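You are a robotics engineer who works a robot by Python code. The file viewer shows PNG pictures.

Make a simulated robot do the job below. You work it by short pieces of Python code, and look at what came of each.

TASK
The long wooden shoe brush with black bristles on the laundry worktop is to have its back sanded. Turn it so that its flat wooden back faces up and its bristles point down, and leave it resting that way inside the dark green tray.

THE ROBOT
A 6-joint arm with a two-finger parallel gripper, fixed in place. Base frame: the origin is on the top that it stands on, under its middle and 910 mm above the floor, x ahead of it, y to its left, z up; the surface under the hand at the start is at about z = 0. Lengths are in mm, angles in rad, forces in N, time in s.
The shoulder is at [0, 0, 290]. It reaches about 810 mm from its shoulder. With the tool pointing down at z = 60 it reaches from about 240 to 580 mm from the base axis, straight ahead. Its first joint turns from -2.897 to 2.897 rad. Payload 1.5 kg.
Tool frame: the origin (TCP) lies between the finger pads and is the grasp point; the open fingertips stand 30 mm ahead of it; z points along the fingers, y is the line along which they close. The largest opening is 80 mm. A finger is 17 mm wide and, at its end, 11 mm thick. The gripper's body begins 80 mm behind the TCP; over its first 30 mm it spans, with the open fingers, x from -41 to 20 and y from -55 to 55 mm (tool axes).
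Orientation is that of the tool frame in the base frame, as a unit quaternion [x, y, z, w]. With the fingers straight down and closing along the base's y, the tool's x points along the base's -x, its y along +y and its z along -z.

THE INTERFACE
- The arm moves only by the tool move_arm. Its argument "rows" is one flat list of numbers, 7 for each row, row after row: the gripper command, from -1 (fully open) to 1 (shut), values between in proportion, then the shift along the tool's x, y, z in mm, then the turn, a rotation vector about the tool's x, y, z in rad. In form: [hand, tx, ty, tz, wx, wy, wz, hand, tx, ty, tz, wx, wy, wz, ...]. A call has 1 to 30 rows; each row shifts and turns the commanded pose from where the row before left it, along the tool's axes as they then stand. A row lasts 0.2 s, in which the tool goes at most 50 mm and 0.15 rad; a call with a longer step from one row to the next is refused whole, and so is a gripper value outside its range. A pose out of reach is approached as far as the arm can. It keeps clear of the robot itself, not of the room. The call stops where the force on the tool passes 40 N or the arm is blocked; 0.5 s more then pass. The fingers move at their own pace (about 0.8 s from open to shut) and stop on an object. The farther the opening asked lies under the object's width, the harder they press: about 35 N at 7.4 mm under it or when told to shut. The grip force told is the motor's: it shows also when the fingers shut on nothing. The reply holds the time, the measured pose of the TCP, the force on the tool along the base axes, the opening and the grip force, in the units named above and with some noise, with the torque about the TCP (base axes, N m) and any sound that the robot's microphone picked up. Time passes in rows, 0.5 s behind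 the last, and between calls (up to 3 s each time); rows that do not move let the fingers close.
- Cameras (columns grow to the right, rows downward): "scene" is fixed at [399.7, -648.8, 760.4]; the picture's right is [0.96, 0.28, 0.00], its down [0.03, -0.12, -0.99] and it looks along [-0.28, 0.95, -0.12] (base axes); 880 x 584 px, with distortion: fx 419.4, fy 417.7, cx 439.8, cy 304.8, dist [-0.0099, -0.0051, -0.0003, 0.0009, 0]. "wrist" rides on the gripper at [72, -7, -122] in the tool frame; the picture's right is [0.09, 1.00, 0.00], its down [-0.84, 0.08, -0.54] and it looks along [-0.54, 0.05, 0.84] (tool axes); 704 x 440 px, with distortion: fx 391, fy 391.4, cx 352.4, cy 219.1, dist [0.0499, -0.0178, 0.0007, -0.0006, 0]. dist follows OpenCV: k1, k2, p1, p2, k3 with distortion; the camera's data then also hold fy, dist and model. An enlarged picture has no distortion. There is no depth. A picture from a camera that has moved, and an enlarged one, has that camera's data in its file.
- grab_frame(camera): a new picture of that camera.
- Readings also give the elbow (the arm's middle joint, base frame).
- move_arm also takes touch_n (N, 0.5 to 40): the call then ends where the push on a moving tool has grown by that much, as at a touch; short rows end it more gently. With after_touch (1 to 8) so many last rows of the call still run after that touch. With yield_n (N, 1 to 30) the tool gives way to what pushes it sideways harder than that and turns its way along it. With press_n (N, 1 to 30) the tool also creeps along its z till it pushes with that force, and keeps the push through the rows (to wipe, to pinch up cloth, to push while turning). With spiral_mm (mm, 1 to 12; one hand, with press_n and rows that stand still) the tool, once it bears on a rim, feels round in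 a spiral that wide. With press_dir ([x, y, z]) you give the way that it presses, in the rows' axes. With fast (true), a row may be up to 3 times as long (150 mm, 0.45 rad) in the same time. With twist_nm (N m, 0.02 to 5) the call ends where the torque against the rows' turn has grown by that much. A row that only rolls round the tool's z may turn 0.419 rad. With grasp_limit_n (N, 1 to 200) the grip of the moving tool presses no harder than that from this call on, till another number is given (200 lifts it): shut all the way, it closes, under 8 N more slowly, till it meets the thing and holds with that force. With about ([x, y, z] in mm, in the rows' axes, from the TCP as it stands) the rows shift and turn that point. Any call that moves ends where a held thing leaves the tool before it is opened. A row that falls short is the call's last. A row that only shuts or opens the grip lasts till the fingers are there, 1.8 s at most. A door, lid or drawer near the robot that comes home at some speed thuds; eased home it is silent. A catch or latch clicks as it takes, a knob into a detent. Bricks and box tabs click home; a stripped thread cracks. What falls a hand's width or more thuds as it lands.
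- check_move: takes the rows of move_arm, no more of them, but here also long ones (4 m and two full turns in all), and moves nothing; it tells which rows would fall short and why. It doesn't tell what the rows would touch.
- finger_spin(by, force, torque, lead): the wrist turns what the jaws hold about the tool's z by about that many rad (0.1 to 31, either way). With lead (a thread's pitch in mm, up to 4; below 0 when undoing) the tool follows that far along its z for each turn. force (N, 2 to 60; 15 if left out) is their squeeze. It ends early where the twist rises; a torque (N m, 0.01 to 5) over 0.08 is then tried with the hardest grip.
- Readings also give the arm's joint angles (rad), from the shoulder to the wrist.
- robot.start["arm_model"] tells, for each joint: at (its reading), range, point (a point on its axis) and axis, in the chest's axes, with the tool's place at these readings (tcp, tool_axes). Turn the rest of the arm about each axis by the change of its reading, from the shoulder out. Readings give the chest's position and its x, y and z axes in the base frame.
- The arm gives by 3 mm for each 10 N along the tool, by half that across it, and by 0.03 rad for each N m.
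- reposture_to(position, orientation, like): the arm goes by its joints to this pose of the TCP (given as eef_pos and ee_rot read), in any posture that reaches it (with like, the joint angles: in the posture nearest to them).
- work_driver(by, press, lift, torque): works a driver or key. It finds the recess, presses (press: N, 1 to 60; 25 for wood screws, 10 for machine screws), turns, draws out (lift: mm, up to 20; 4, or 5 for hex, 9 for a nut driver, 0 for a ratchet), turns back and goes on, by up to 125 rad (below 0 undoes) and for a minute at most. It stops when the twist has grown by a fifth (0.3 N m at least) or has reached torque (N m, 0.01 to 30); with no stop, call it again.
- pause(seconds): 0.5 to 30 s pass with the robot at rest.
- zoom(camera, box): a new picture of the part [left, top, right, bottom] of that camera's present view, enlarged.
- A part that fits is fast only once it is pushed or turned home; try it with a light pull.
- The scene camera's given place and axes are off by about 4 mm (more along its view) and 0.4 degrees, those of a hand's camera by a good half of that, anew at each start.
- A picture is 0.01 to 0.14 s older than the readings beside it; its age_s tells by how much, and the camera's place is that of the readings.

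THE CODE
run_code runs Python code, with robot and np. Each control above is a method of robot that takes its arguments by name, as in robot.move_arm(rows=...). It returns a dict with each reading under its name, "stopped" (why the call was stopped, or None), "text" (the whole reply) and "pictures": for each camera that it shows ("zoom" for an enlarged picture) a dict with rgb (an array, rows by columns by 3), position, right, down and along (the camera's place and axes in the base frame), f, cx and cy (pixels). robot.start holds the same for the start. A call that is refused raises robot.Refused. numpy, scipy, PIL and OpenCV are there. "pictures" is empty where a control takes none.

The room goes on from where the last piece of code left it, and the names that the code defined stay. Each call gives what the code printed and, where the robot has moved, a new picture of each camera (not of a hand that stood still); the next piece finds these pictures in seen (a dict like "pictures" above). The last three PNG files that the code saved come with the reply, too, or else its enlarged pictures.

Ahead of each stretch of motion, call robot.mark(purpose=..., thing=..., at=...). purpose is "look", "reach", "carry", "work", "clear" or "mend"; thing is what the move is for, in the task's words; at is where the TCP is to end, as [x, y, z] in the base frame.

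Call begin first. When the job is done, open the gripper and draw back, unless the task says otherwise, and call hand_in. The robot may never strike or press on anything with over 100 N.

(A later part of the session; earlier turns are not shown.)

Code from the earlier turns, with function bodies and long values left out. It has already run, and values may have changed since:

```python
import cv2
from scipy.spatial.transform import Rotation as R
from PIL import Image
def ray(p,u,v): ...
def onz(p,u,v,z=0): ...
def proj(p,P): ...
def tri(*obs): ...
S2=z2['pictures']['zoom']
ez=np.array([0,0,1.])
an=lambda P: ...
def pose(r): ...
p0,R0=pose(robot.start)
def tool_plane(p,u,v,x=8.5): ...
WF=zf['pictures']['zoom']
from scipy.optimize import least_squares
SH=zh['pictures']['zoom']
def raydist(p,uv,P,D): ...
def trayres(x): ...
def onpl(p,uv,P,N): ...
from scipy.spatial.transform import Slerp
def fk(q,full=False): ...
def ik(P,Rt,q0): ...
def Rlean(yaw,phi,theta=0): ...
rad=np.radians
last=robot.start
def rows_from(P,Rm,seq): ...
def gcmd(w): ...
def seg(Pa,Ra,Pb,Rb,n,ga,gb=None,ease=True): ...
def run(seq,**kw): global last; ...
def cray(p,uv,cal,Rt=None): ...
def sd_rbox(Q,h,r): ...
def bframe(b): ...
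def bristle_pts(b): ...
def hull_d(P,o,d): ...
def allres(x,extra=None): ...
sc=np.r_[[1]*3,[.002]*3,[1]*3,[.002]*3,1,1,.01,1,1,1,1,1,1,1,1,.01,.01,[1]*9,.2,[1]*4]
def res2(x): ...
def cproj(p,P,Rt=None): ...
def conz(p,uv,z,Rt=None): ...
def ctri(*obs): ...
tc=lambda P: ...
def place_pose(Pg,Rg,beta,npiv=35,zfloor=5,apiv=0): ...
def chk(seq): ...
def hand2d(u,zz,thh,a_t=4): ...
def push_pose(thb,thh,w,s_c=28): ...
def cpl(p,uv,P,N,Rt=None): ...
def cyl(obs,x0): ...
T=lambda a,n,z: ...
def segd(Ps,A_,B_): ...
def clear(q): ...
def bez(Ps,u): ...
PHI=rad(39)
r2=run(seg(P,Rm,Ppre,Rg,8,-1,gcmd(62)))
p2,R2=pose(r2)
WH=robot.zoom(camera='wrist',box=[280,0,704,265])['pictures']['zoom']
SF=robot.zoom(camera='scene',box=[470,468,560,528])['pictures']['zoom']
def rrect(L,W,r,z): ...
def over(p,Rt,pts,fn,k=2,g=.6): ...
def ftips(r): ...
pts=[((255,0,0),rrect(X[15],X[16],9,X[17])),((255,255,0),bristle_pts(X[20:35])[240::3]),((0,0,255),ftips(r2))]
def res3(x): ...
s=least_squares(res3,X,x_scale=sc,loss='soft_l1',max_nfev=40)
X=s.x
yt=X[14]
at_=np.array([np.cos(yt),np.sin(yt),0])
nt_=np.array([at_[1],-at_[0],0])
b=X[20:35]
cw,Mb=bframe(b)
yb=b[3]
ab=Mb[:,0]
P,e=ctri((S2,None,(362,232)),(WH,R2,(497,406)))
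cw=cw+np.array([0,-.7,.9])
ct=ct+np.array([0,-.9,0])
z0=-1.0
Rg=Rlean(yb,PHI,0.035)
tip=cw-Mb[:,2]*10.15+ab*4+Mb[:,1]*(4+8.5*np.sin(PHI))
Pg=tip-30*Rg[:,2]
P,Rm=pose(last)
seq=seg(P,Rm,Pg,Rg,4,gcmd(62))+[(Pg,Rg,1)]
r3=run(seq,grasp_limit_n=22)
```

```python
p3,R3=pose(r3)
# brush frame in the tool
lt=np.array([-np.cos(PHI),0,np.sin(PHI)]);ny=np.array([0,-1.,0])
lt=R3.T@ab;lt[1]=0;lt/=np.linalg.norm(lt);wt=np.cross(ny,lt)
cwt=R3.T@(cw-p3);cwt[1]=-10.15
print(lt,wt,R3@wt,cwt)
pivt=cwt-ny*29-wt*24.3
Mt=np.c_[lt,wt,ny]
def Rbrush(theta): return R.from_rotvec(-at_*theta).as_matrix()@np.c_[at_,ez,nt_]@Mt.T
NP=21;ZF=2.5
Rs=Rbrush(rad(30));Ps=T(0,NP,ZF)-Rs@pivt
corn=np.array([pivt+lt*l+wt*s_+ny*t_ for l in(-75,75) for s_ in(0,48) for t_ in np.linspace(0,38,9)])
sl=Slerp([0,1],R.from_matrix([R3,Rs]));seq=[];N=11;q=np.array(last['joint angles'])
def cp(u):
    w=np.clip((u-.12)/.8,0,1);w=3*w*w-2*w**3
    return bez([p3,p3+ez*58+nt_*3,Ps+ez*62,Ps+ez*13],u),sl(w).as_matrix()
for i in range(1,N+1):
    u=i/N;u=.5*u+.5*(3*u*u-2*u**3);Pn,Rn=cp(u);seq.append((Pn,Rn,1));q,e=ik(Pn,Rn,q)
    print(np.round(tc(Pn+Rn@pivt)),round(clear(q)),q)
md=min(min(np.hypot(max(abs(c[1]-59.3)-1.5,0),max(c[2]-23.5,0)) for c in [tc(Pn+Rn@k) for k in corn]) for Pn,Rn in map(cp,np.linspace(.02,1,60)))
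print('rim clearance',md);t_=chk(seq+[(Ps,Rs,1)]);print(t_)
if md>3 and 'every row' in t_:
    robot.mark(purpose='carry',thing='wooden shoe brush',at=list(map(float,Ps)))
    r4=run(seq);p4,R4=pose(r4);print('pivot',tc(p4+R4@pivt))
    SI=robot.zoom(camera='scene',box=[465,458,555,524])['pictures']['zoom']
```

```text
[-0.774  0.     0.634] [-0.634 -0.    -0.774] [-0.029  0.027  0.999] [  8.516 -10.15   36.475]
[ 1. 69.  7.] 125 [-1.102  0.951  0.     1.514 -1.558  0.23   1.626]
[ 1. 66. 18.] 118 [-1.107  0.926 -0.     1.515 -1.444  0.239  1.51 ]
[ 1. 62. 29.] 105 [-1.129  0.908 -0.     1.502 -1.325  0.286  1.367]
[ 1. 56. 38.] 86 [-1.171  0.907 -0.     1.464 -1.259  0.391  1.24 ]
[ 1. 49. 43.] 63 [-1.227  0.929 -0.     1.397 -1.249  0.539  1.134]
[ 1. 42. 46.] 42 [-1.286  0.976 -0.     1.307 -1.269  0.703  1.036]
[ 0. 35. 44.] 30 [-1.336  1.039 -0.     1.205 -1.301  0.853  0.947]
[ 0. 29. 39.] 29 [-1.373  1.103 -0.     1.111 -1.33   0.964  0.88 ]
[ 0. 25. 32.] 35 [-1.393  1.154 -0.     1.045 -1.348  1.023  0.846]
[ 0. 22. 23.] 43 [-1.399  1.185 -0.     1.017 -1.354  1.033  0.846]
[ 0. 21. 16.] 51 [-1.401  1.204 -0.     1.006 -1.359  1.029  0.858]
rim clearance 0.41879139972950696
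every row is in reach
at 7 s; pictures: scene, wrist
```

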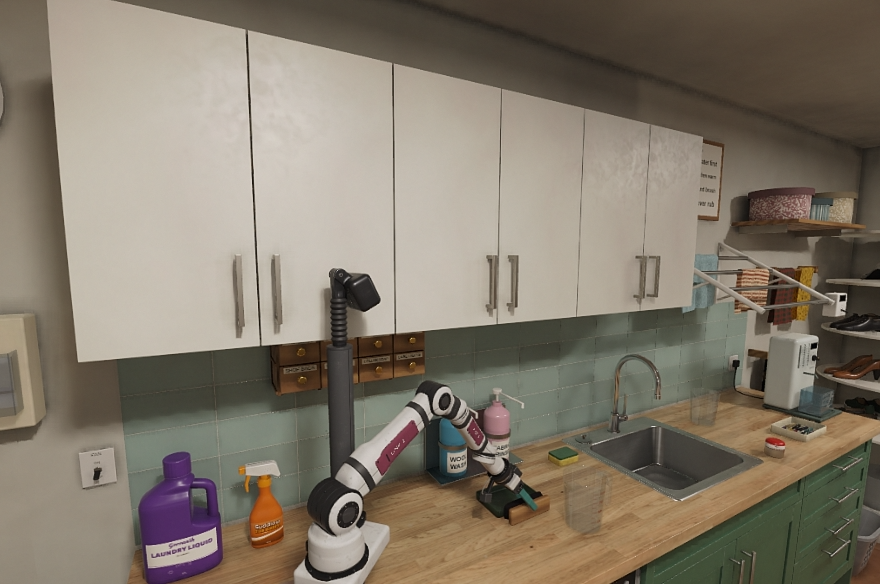

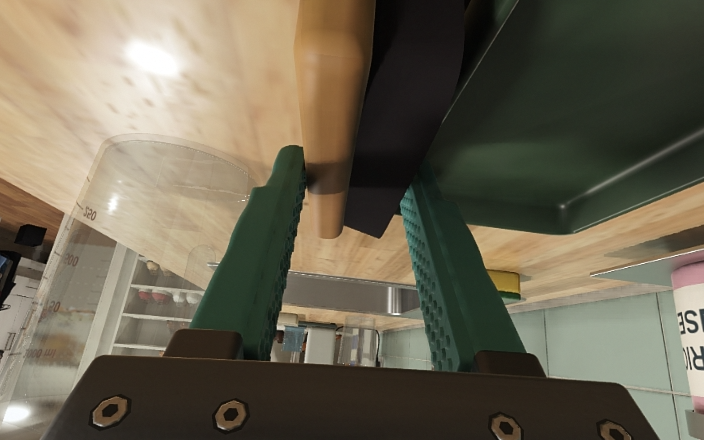

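```python
pv0=p3+R3@pivt
def cp(u):
    w=np.clip((u-.12)/.85,0,1);w=3*w*w-2*w**3;Rn=sl(w).as_matrix()
    return bez([pv0,pv0+ez*35+nt_*5,T(0,68,52),T(0,NP,50),T(0,NP,ZF+12)],u)-Rn@pivt,Rn
seq=[];N=10;q=np.array(last['joint angles'])
for i in range(1,N+1):
    u=i/N;u=.5*u+.5*(3*u*u-2*u**3);Pn,Rn=cp(u);seq.append((Pn,Rn,1));q,e=ik(Pn,Rn,q)
    print(np.round(tc(Pn+Rn@pivt)),round(clear(q)),round(q[0],3))
md=min(min(np.hypot(max(abs(c[1]-59.3)-1.5,0),max(c[2]-23.5,0)) for c in [tc(Pn+Rn@k) for k in corn]) for Pn,Rn in map(cp,np.linspace(.02,1,60)))
print('rim clearance',md);t_=chk(seq+[(Ps,Rs,1)]);print(t_)
if md>4 and 'every row' in t_:
    robot.mark(purpose='carry',thing='wooden shoe brush',at=list(map(float,Ps)))
    r4=run(seq);p4,R4=pose(r4);print('pivot',tc(p4+R4@pivt))
    SI=robot.zoom(camera='scene',box=[465,458,555,524])['pictures']['zoom']
```

```text
[ 1. 70.  6.] 127 -1.099
[ 1. 70. 17.] 122 -1.1
[ 1. 68. 27.] 110 -1.12
[ 1. 63. 36.] 90 -1.167
[ 0. 55. 41.] 65 -1.23
[ 0. 45. 42.] 43 -1.295
[ 0. 34. 39.] 33 -1.349
[ 0. 26. 32.] 35 -1.383
[ 0. 22. 23.] 44 -1.398
[ 0. 21. 14.] 52 -1.401
rim clearance 5.165969539921242
every row is in reach
clock: 9.5
eef_pos: [253.6, 567.2, 74.7]
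ee_rot: [-0.43, 0.808, -0.1, 0.39]
contact_force: [0.4, -0.5, -0.8]
ft_torque: [0.04, 0.01, -0.02]
grip_width: 37.5
finger_force: 20.1
joint angles: [-1.398, 1.211, 0.0, 0.988, -1.344, 1.033, 0.836]
elbow: [51.9, 284.9, 369.1]
joints allow a turn about the tool's z of: [2.094, -3.84]
chest position: [-0.0, 0.0, 289.4]
chest axes: [[1.0, 0.0, 0.0], [0.0, 1.0, 0.0], [0.0, 0.0, 1.0]]
pivot [ 1.652 20.002 14.962]
at 10 s; pictures: scene, wrist, 056_zoom.png
```

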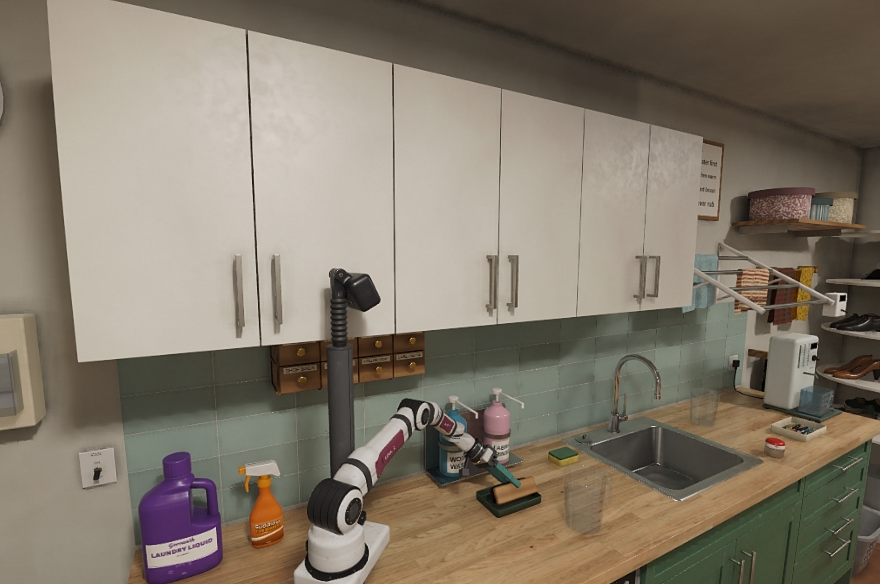

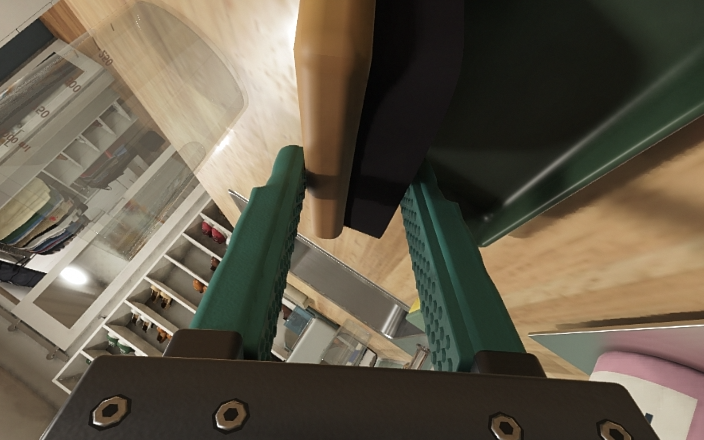

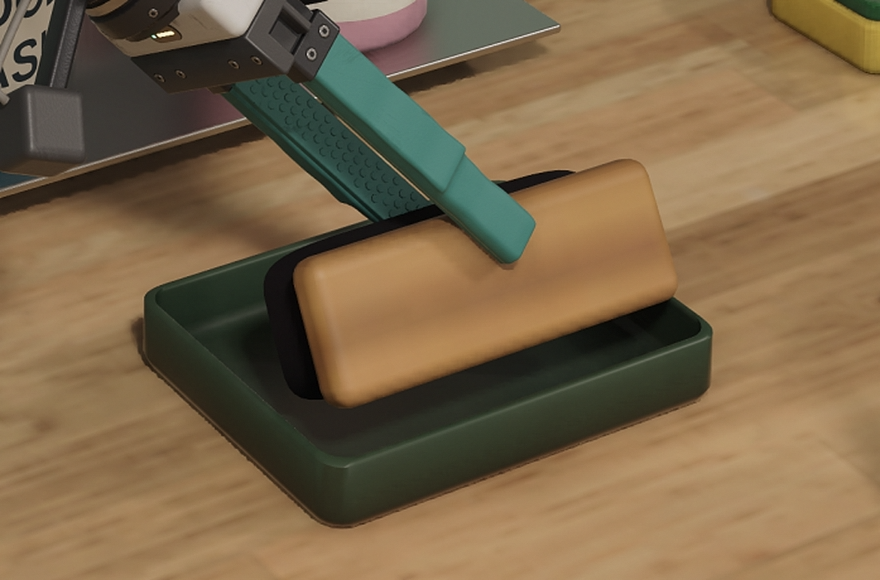

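```python
obs=[(293,275),(300,259),(400,227),(560,175),(625,159),(645,168),(662,225),(677,285),(668,302),(600,326),(450,375),(348,407),(326,398),(308,335)]
Mw=R4@Mt;c4=p4+R4@cwt
def f(x):
    r=[];c=c4+at_*x[0]+nt_*x[1]+ez*x[2];M=R.from_rotvec(nt_*x[3]).as_matrix()@Mw
    for uv in obs:
        o,d=cray(SI,uv,X[:12]);ts=(c-o)@d+np.linspace(-100,100,801)
        r.append(sd_rbox((o+ts[:,None]*d-c)@M,b[5:8]/2,b[8]).min()/0.5)
    return r+[x[1]/1.5,x[2]/1.5]
s=least_squares(f,[0,0,0,0],x_scale=[1,1,1,.01]);print(s.x,np.round(s.fun,1),tc(c4))
over(SI,None,[((255,0,0),[P+np.array([0,.9,0]) for P in rrect(X[15],X[16],9,X[17]+X[18])])],'b.png',k=1)
```

```text
[-0.274 -0.783  0.056 -0.003] [-0.3 -0.4 -0.1  1.8  0.3 -0.3 -0.3 -1.4  0.3  1.1  0.6  0.1 -0.9 -0.4
 -0.5  0. ] [ 1.902 33.086 50.461]
at 10 s; pictures: b.png
```

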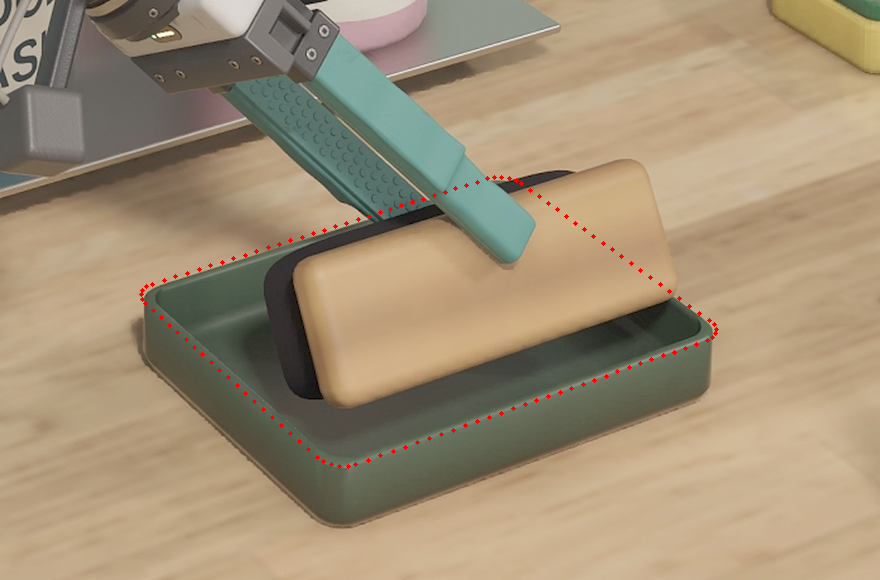

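```python
d=-at_*1.5+nt_*1.0
seq=[(p4+d*min(1,k/8)-ez*k,R4,1) for k in (4,8,10.5,12.5,14,15.5,17)]
r5=run(seq,touch_n=2.5);p5,R5=pose(r5);print('pivot',tc(p5+R5@pivt))
SJ=robot.zoom(camera='scene',box=[465,458,555,524])['pictures']['zoom']
```

```text
clock: 11.5
eef_pos: [255.3, 566.0, 61.8]
ee_rot: [-0.429, 0.808, -0.1, 0.39]
contact_force: [0.3, 0.3, -0.4]
ft_torque: [0.02, -0.04, 0.02]
grip_width: 37.5
finger_force: 20.3
joint angles: [-1.396, 1.241, 0.0, 0.979, -1.358, 1.019, 0.867]
elbow: [50.2, 289.5, 358.9]
joints allow a turn about the tool's z of: [2.094, -3.84]
chest position: [-0.0, 0.0, 289.4]
chest axes: [[1.0, 0.0, 0.0], [0.0, 1.0, 0.0], [0.0, 0.0, 1.0]]
stopped in row 7: the force on the tool changed by as much as was asked; the commanded pose now lies on the row's line, as far along as the tool got
pivot [ 2.024 22.055  2.068]
at 11 s; pictures: scene, wrist, 059_zoom.png
```

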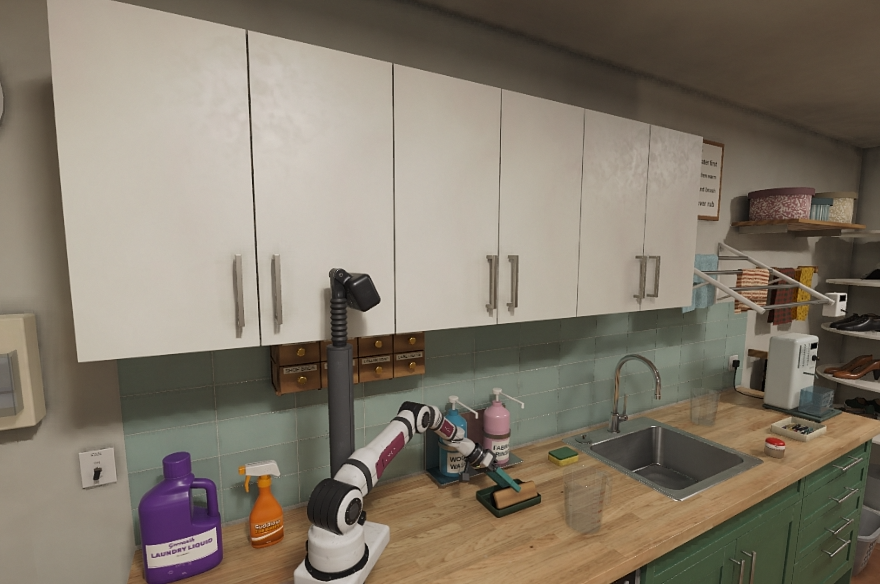

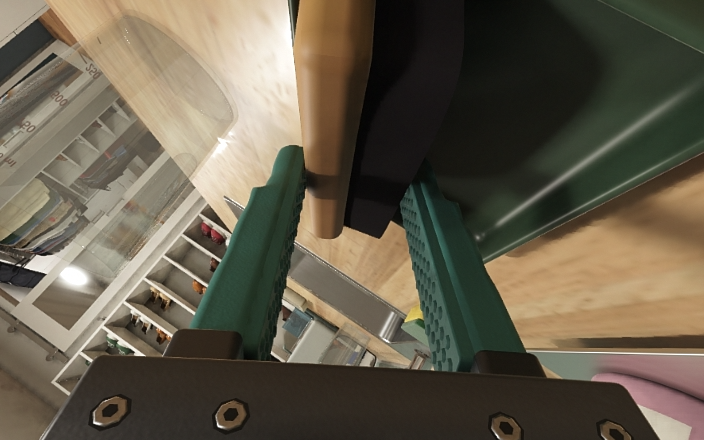

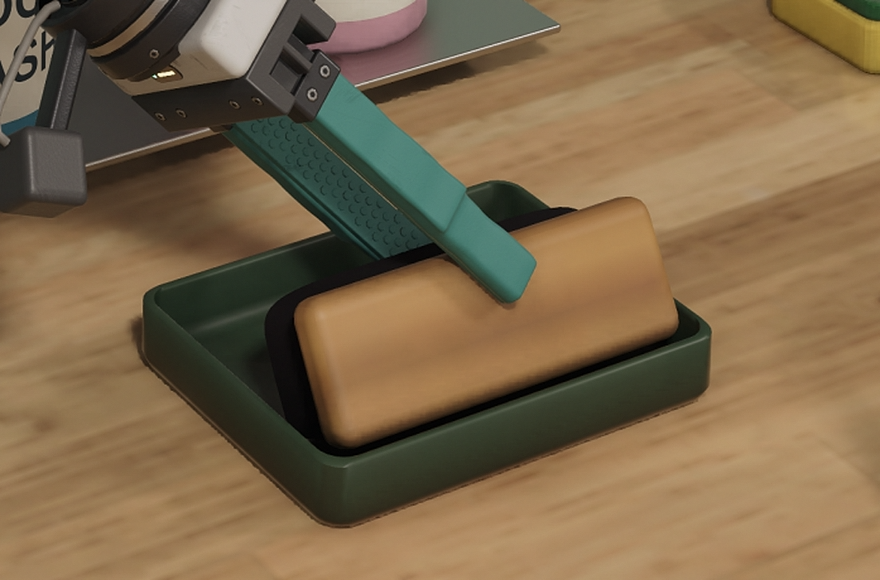

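```python
piv=p5+R5@pivt;W=45.5
s_c=(np.array([8.5,0,30])-pivt)@wt;a_c=(np.array([8.5,0,30])-pivt)@lt
def ppose(thb,thh,w,s):
    Mb_=R.from_rotvec(-at_*thb).as_matrix()@np.c_[at_,ez,nt_];Rn=Rbrush(thh)
    return piv+Mb_@np.array([a_c,s,38])-Rn@np.array([8.5,-w/2,30]),Rn
g=gcmd(W+1);seq=[(p5,R5,g)];q=np.array(last['joint angles'])
for thb,thh,ds in [(31,29,.5),(37,27.8,1),(43,26.4,1),(48,25.2,.8),(53,24,.5),(58,22.8,.3)]:
    Pn,Rn=ppose(rad(thb),rad(thh),W,s_c+ds);seq.append((Pn,Rn,g));q,e=ik(Pn,Rn,q)
    print(np.round(tc(Pn),1),round(clear(q)),round(q[0],3),np.round(tc(Pn+Rn@np.array([8.5,W/2,30])),1))
t_=chk(seq);print(t_)
if 'every row' in t_:
    robot.mark(purpose='work',thing='wooden shoe brush',at=list(map(float,seq[-1][0])))
    r6=run(seq);p6,R6=pose(r6);print(tc(p6))
    SK=robot.zoom(camera='scene',box=[465,458,555,524])['pictures']['zoom']
```

```text
[-14.5   5.5  61.2] 57 -1.399 [-2.1 -0.5 25.1]
[-14.5   0.7  63.8] 55 -1.401 [-2.1 -6.1 27.9]
[-14.5  -3.9  65.7] 53 -1.402 [ -2.1 -11.6  29.9]
[-14.5  -7.7  66.6] 52 -1.403 [ -2.1 -16.1  31.1]
[-14.5 -11.3  67.2] 51 -1.404 [ -2.1 -20.5  31.9]
[-14.5 -15.   67.5] 50 -1.404 [ -2.1 -24.9  32.4]
every row is in reach
clock: 13.6
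eef_pos: [235.9, 582.6, 67.2]
ee_rot: [-0.416, 0.825, -0.046, 0.379]
contact_force: [-0.3, 0.4, 0.0]
ft_torque: [-0.03, 0.0, -0.04]
grip_width: 46.5
finger_force: 0.1
joint angles: [-1.408, 1.215, 0.0, 0.983, -1.276, 0.941, 0.922]
elbow: [48.1, 289.5, 365.2]
joints allow a turn about the tool's z of: [2.094, -3.84]
chest position: [-0.0, 0.0, 289.4]
chest axes: [[1.0, 0.0, 0.0], [0.0, 1.0, 0.0], [0.0, 0.0, 1.0]]
[-16.043 -15.837  67.2  ]
at 14 s; pictures: scene, wrist, 063_zoom.png
```

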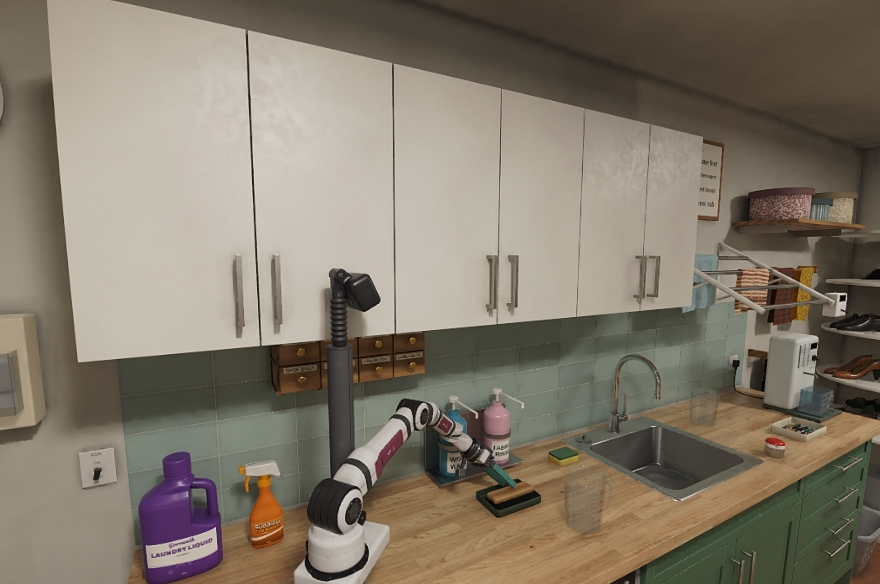

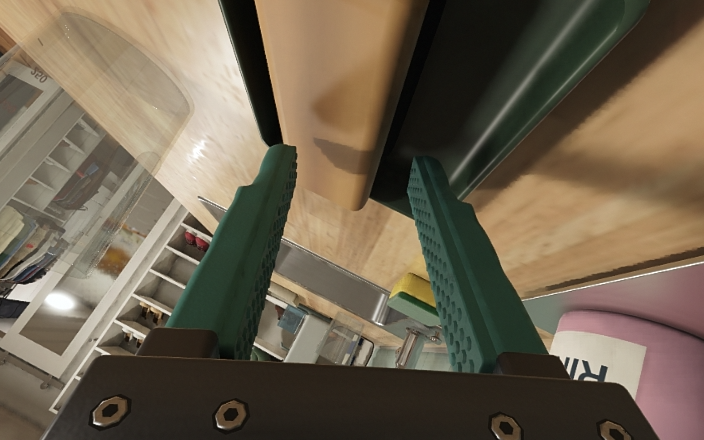

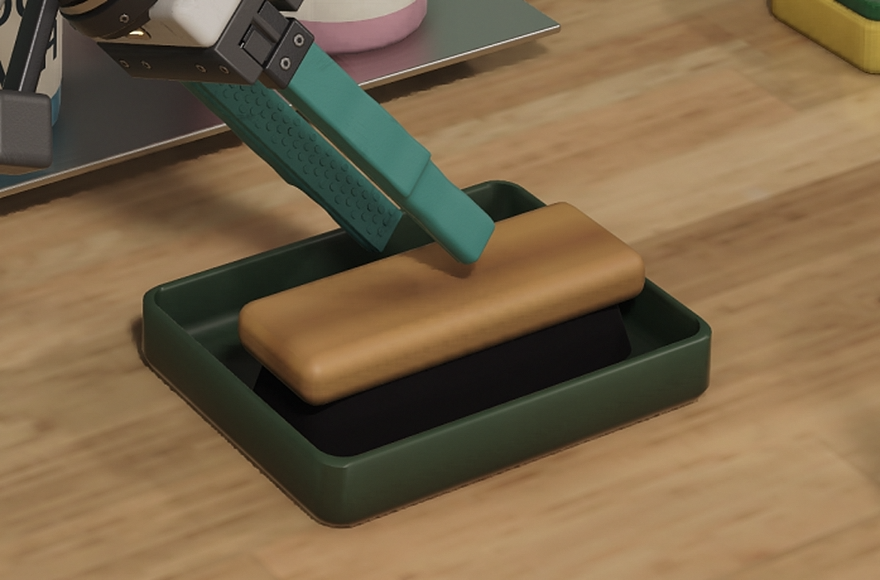

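```python
Pe=T(-95,70,150);Re=Rlean(yt,rad(37),rad(8));sl=Slerp([0,1],R.from_matrix([R6,Re]))
seq=[];N=7;q=np.array(last['joint angles']);mc=1e9
for i in range(1,N+1):
    u=i/N;u=min(1,.5*u+.5*(3*u*u-2*u**3));w=min(80,46.5+34*i/4)
    Pn=bez([p6,p6+ez*32+nt_*7,p6+ez*45+nt_*50-at_*45,Pe],u);Rn=sl(u).as_matrix();seq.append((Pn,Rn,gcmd(w)))
    q,e=ik(Pn,Rn,q);mc=min(mc,clear(q));print(round(clear(q)),q,np.round(tc(Pn+Rn@np.array([8.5,w/2,30])),1))
t_=chk(seq);print(t_)
if 'every row' in t_ and mc>25:
    robot.mark(purpose='clear',thing='wooden shoe brush',at=list(map(float,Pe)))
    r7=run(seq);p7,R7=pose(r7)
    SL=robot.zoom(camera='scene',box=[465,458,555,524])['pictures']['zoom']
    SM=robot.zoom(camera='scene',box=[400,380,700,580])['pictures']['zoom']
```

```text
43 [-1.398  1.168  0.     1.036 -1.256  0.905  0.938] [ -4.9 -27.8  39.5]
34 [-1.382  1.093  0.     1.138 -1.242  0.846  0.985] [-10.9 -25.5  50.1]
34 [-1.36   0.994  0.     1.286 -1.242  0.764  1.064] [-23.  -18.1  62.1]
48 [-1.334  0.884  0.     1.45  -1.258  0.674  1.158] [-39.7  -6.6  75.1]
68 [-1.304  0.777  0.     1.601 -1.277  0.59   1.242] [-57.7  10.   89.9]
87 [-1.275  0.685  0.     1.718 -1.283  0.525  1.291] [-73.3  24.5 104.2]
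100 [-1.253  0.62   0.     1.789 -1.271  0.483  1.302] [-83.7  34.4 115.6]
every row is in reach
clock: 15.3
eef_pos: [241.9, 465.9, 151.2]
ee_rot: [-0.385, 0.865, 0.062, 0.316]
contact_force: [-0.6, 0.0, 0.3]
ft_torque: [0.01, 0.05, 0.02]
grip_width: 79.9
finger_force: 0.1
joint angles: [-1.246, 0.614, 0.0, 1.796, -1.274, 0.471, 1.306]
elbow: [61.5, 183.5, 517.5]
joints allow a turn about the tool's z of: [1.745, -4.189]
chest position: [-0.0, 0.0, 289.4]
chest axes: [[1.0, 0.0, 0.0], [0.0, 1.0, 0.0], [0.0, 0.0, 1.0]]
at 15 s; pictures: scene, wrist, 067_zoom.png, 068_zoom.png
```

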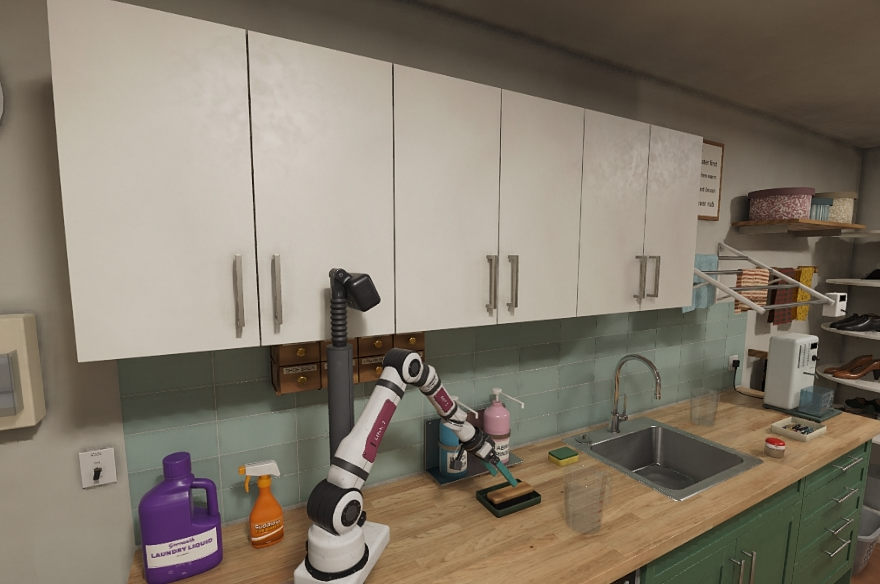

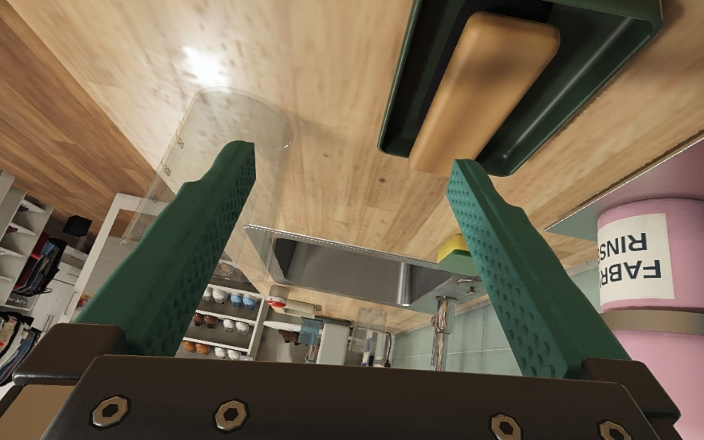

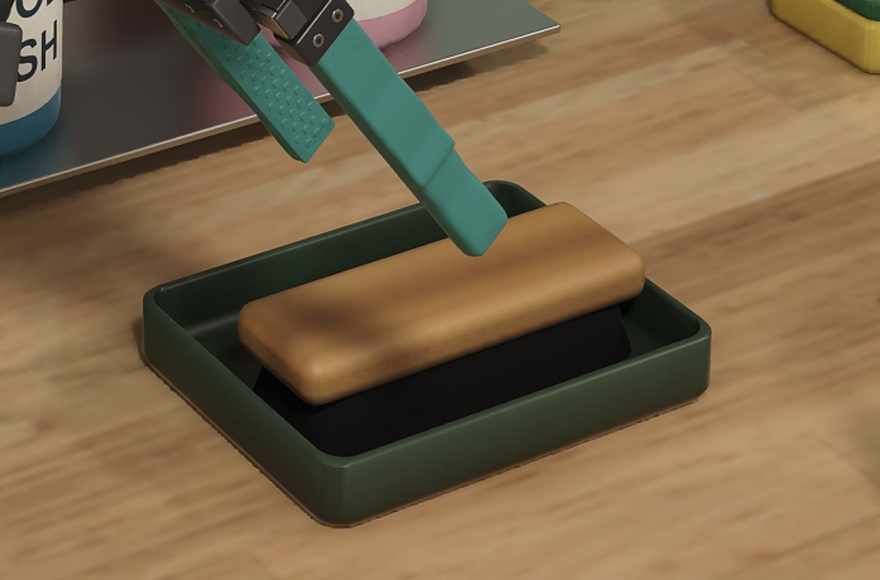

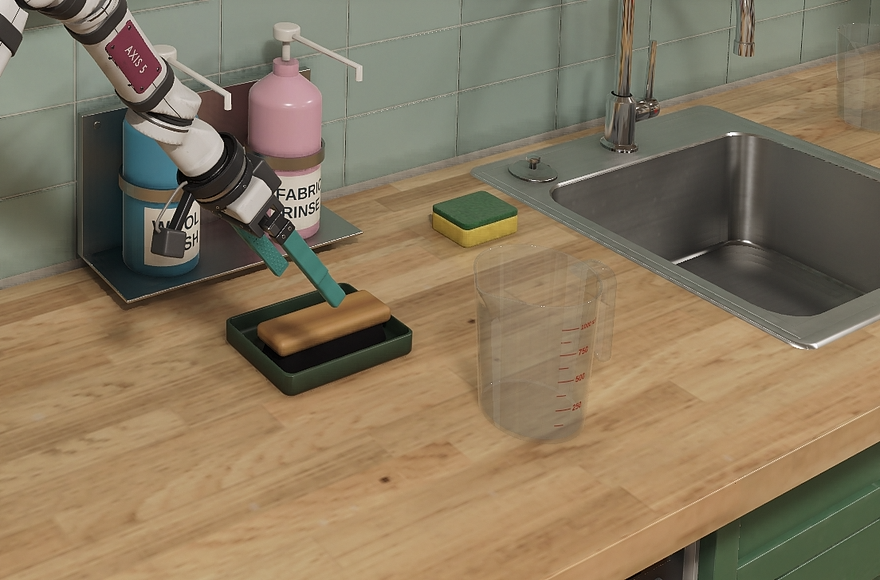

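Request:
hand_in()

```text
Handed in.
```

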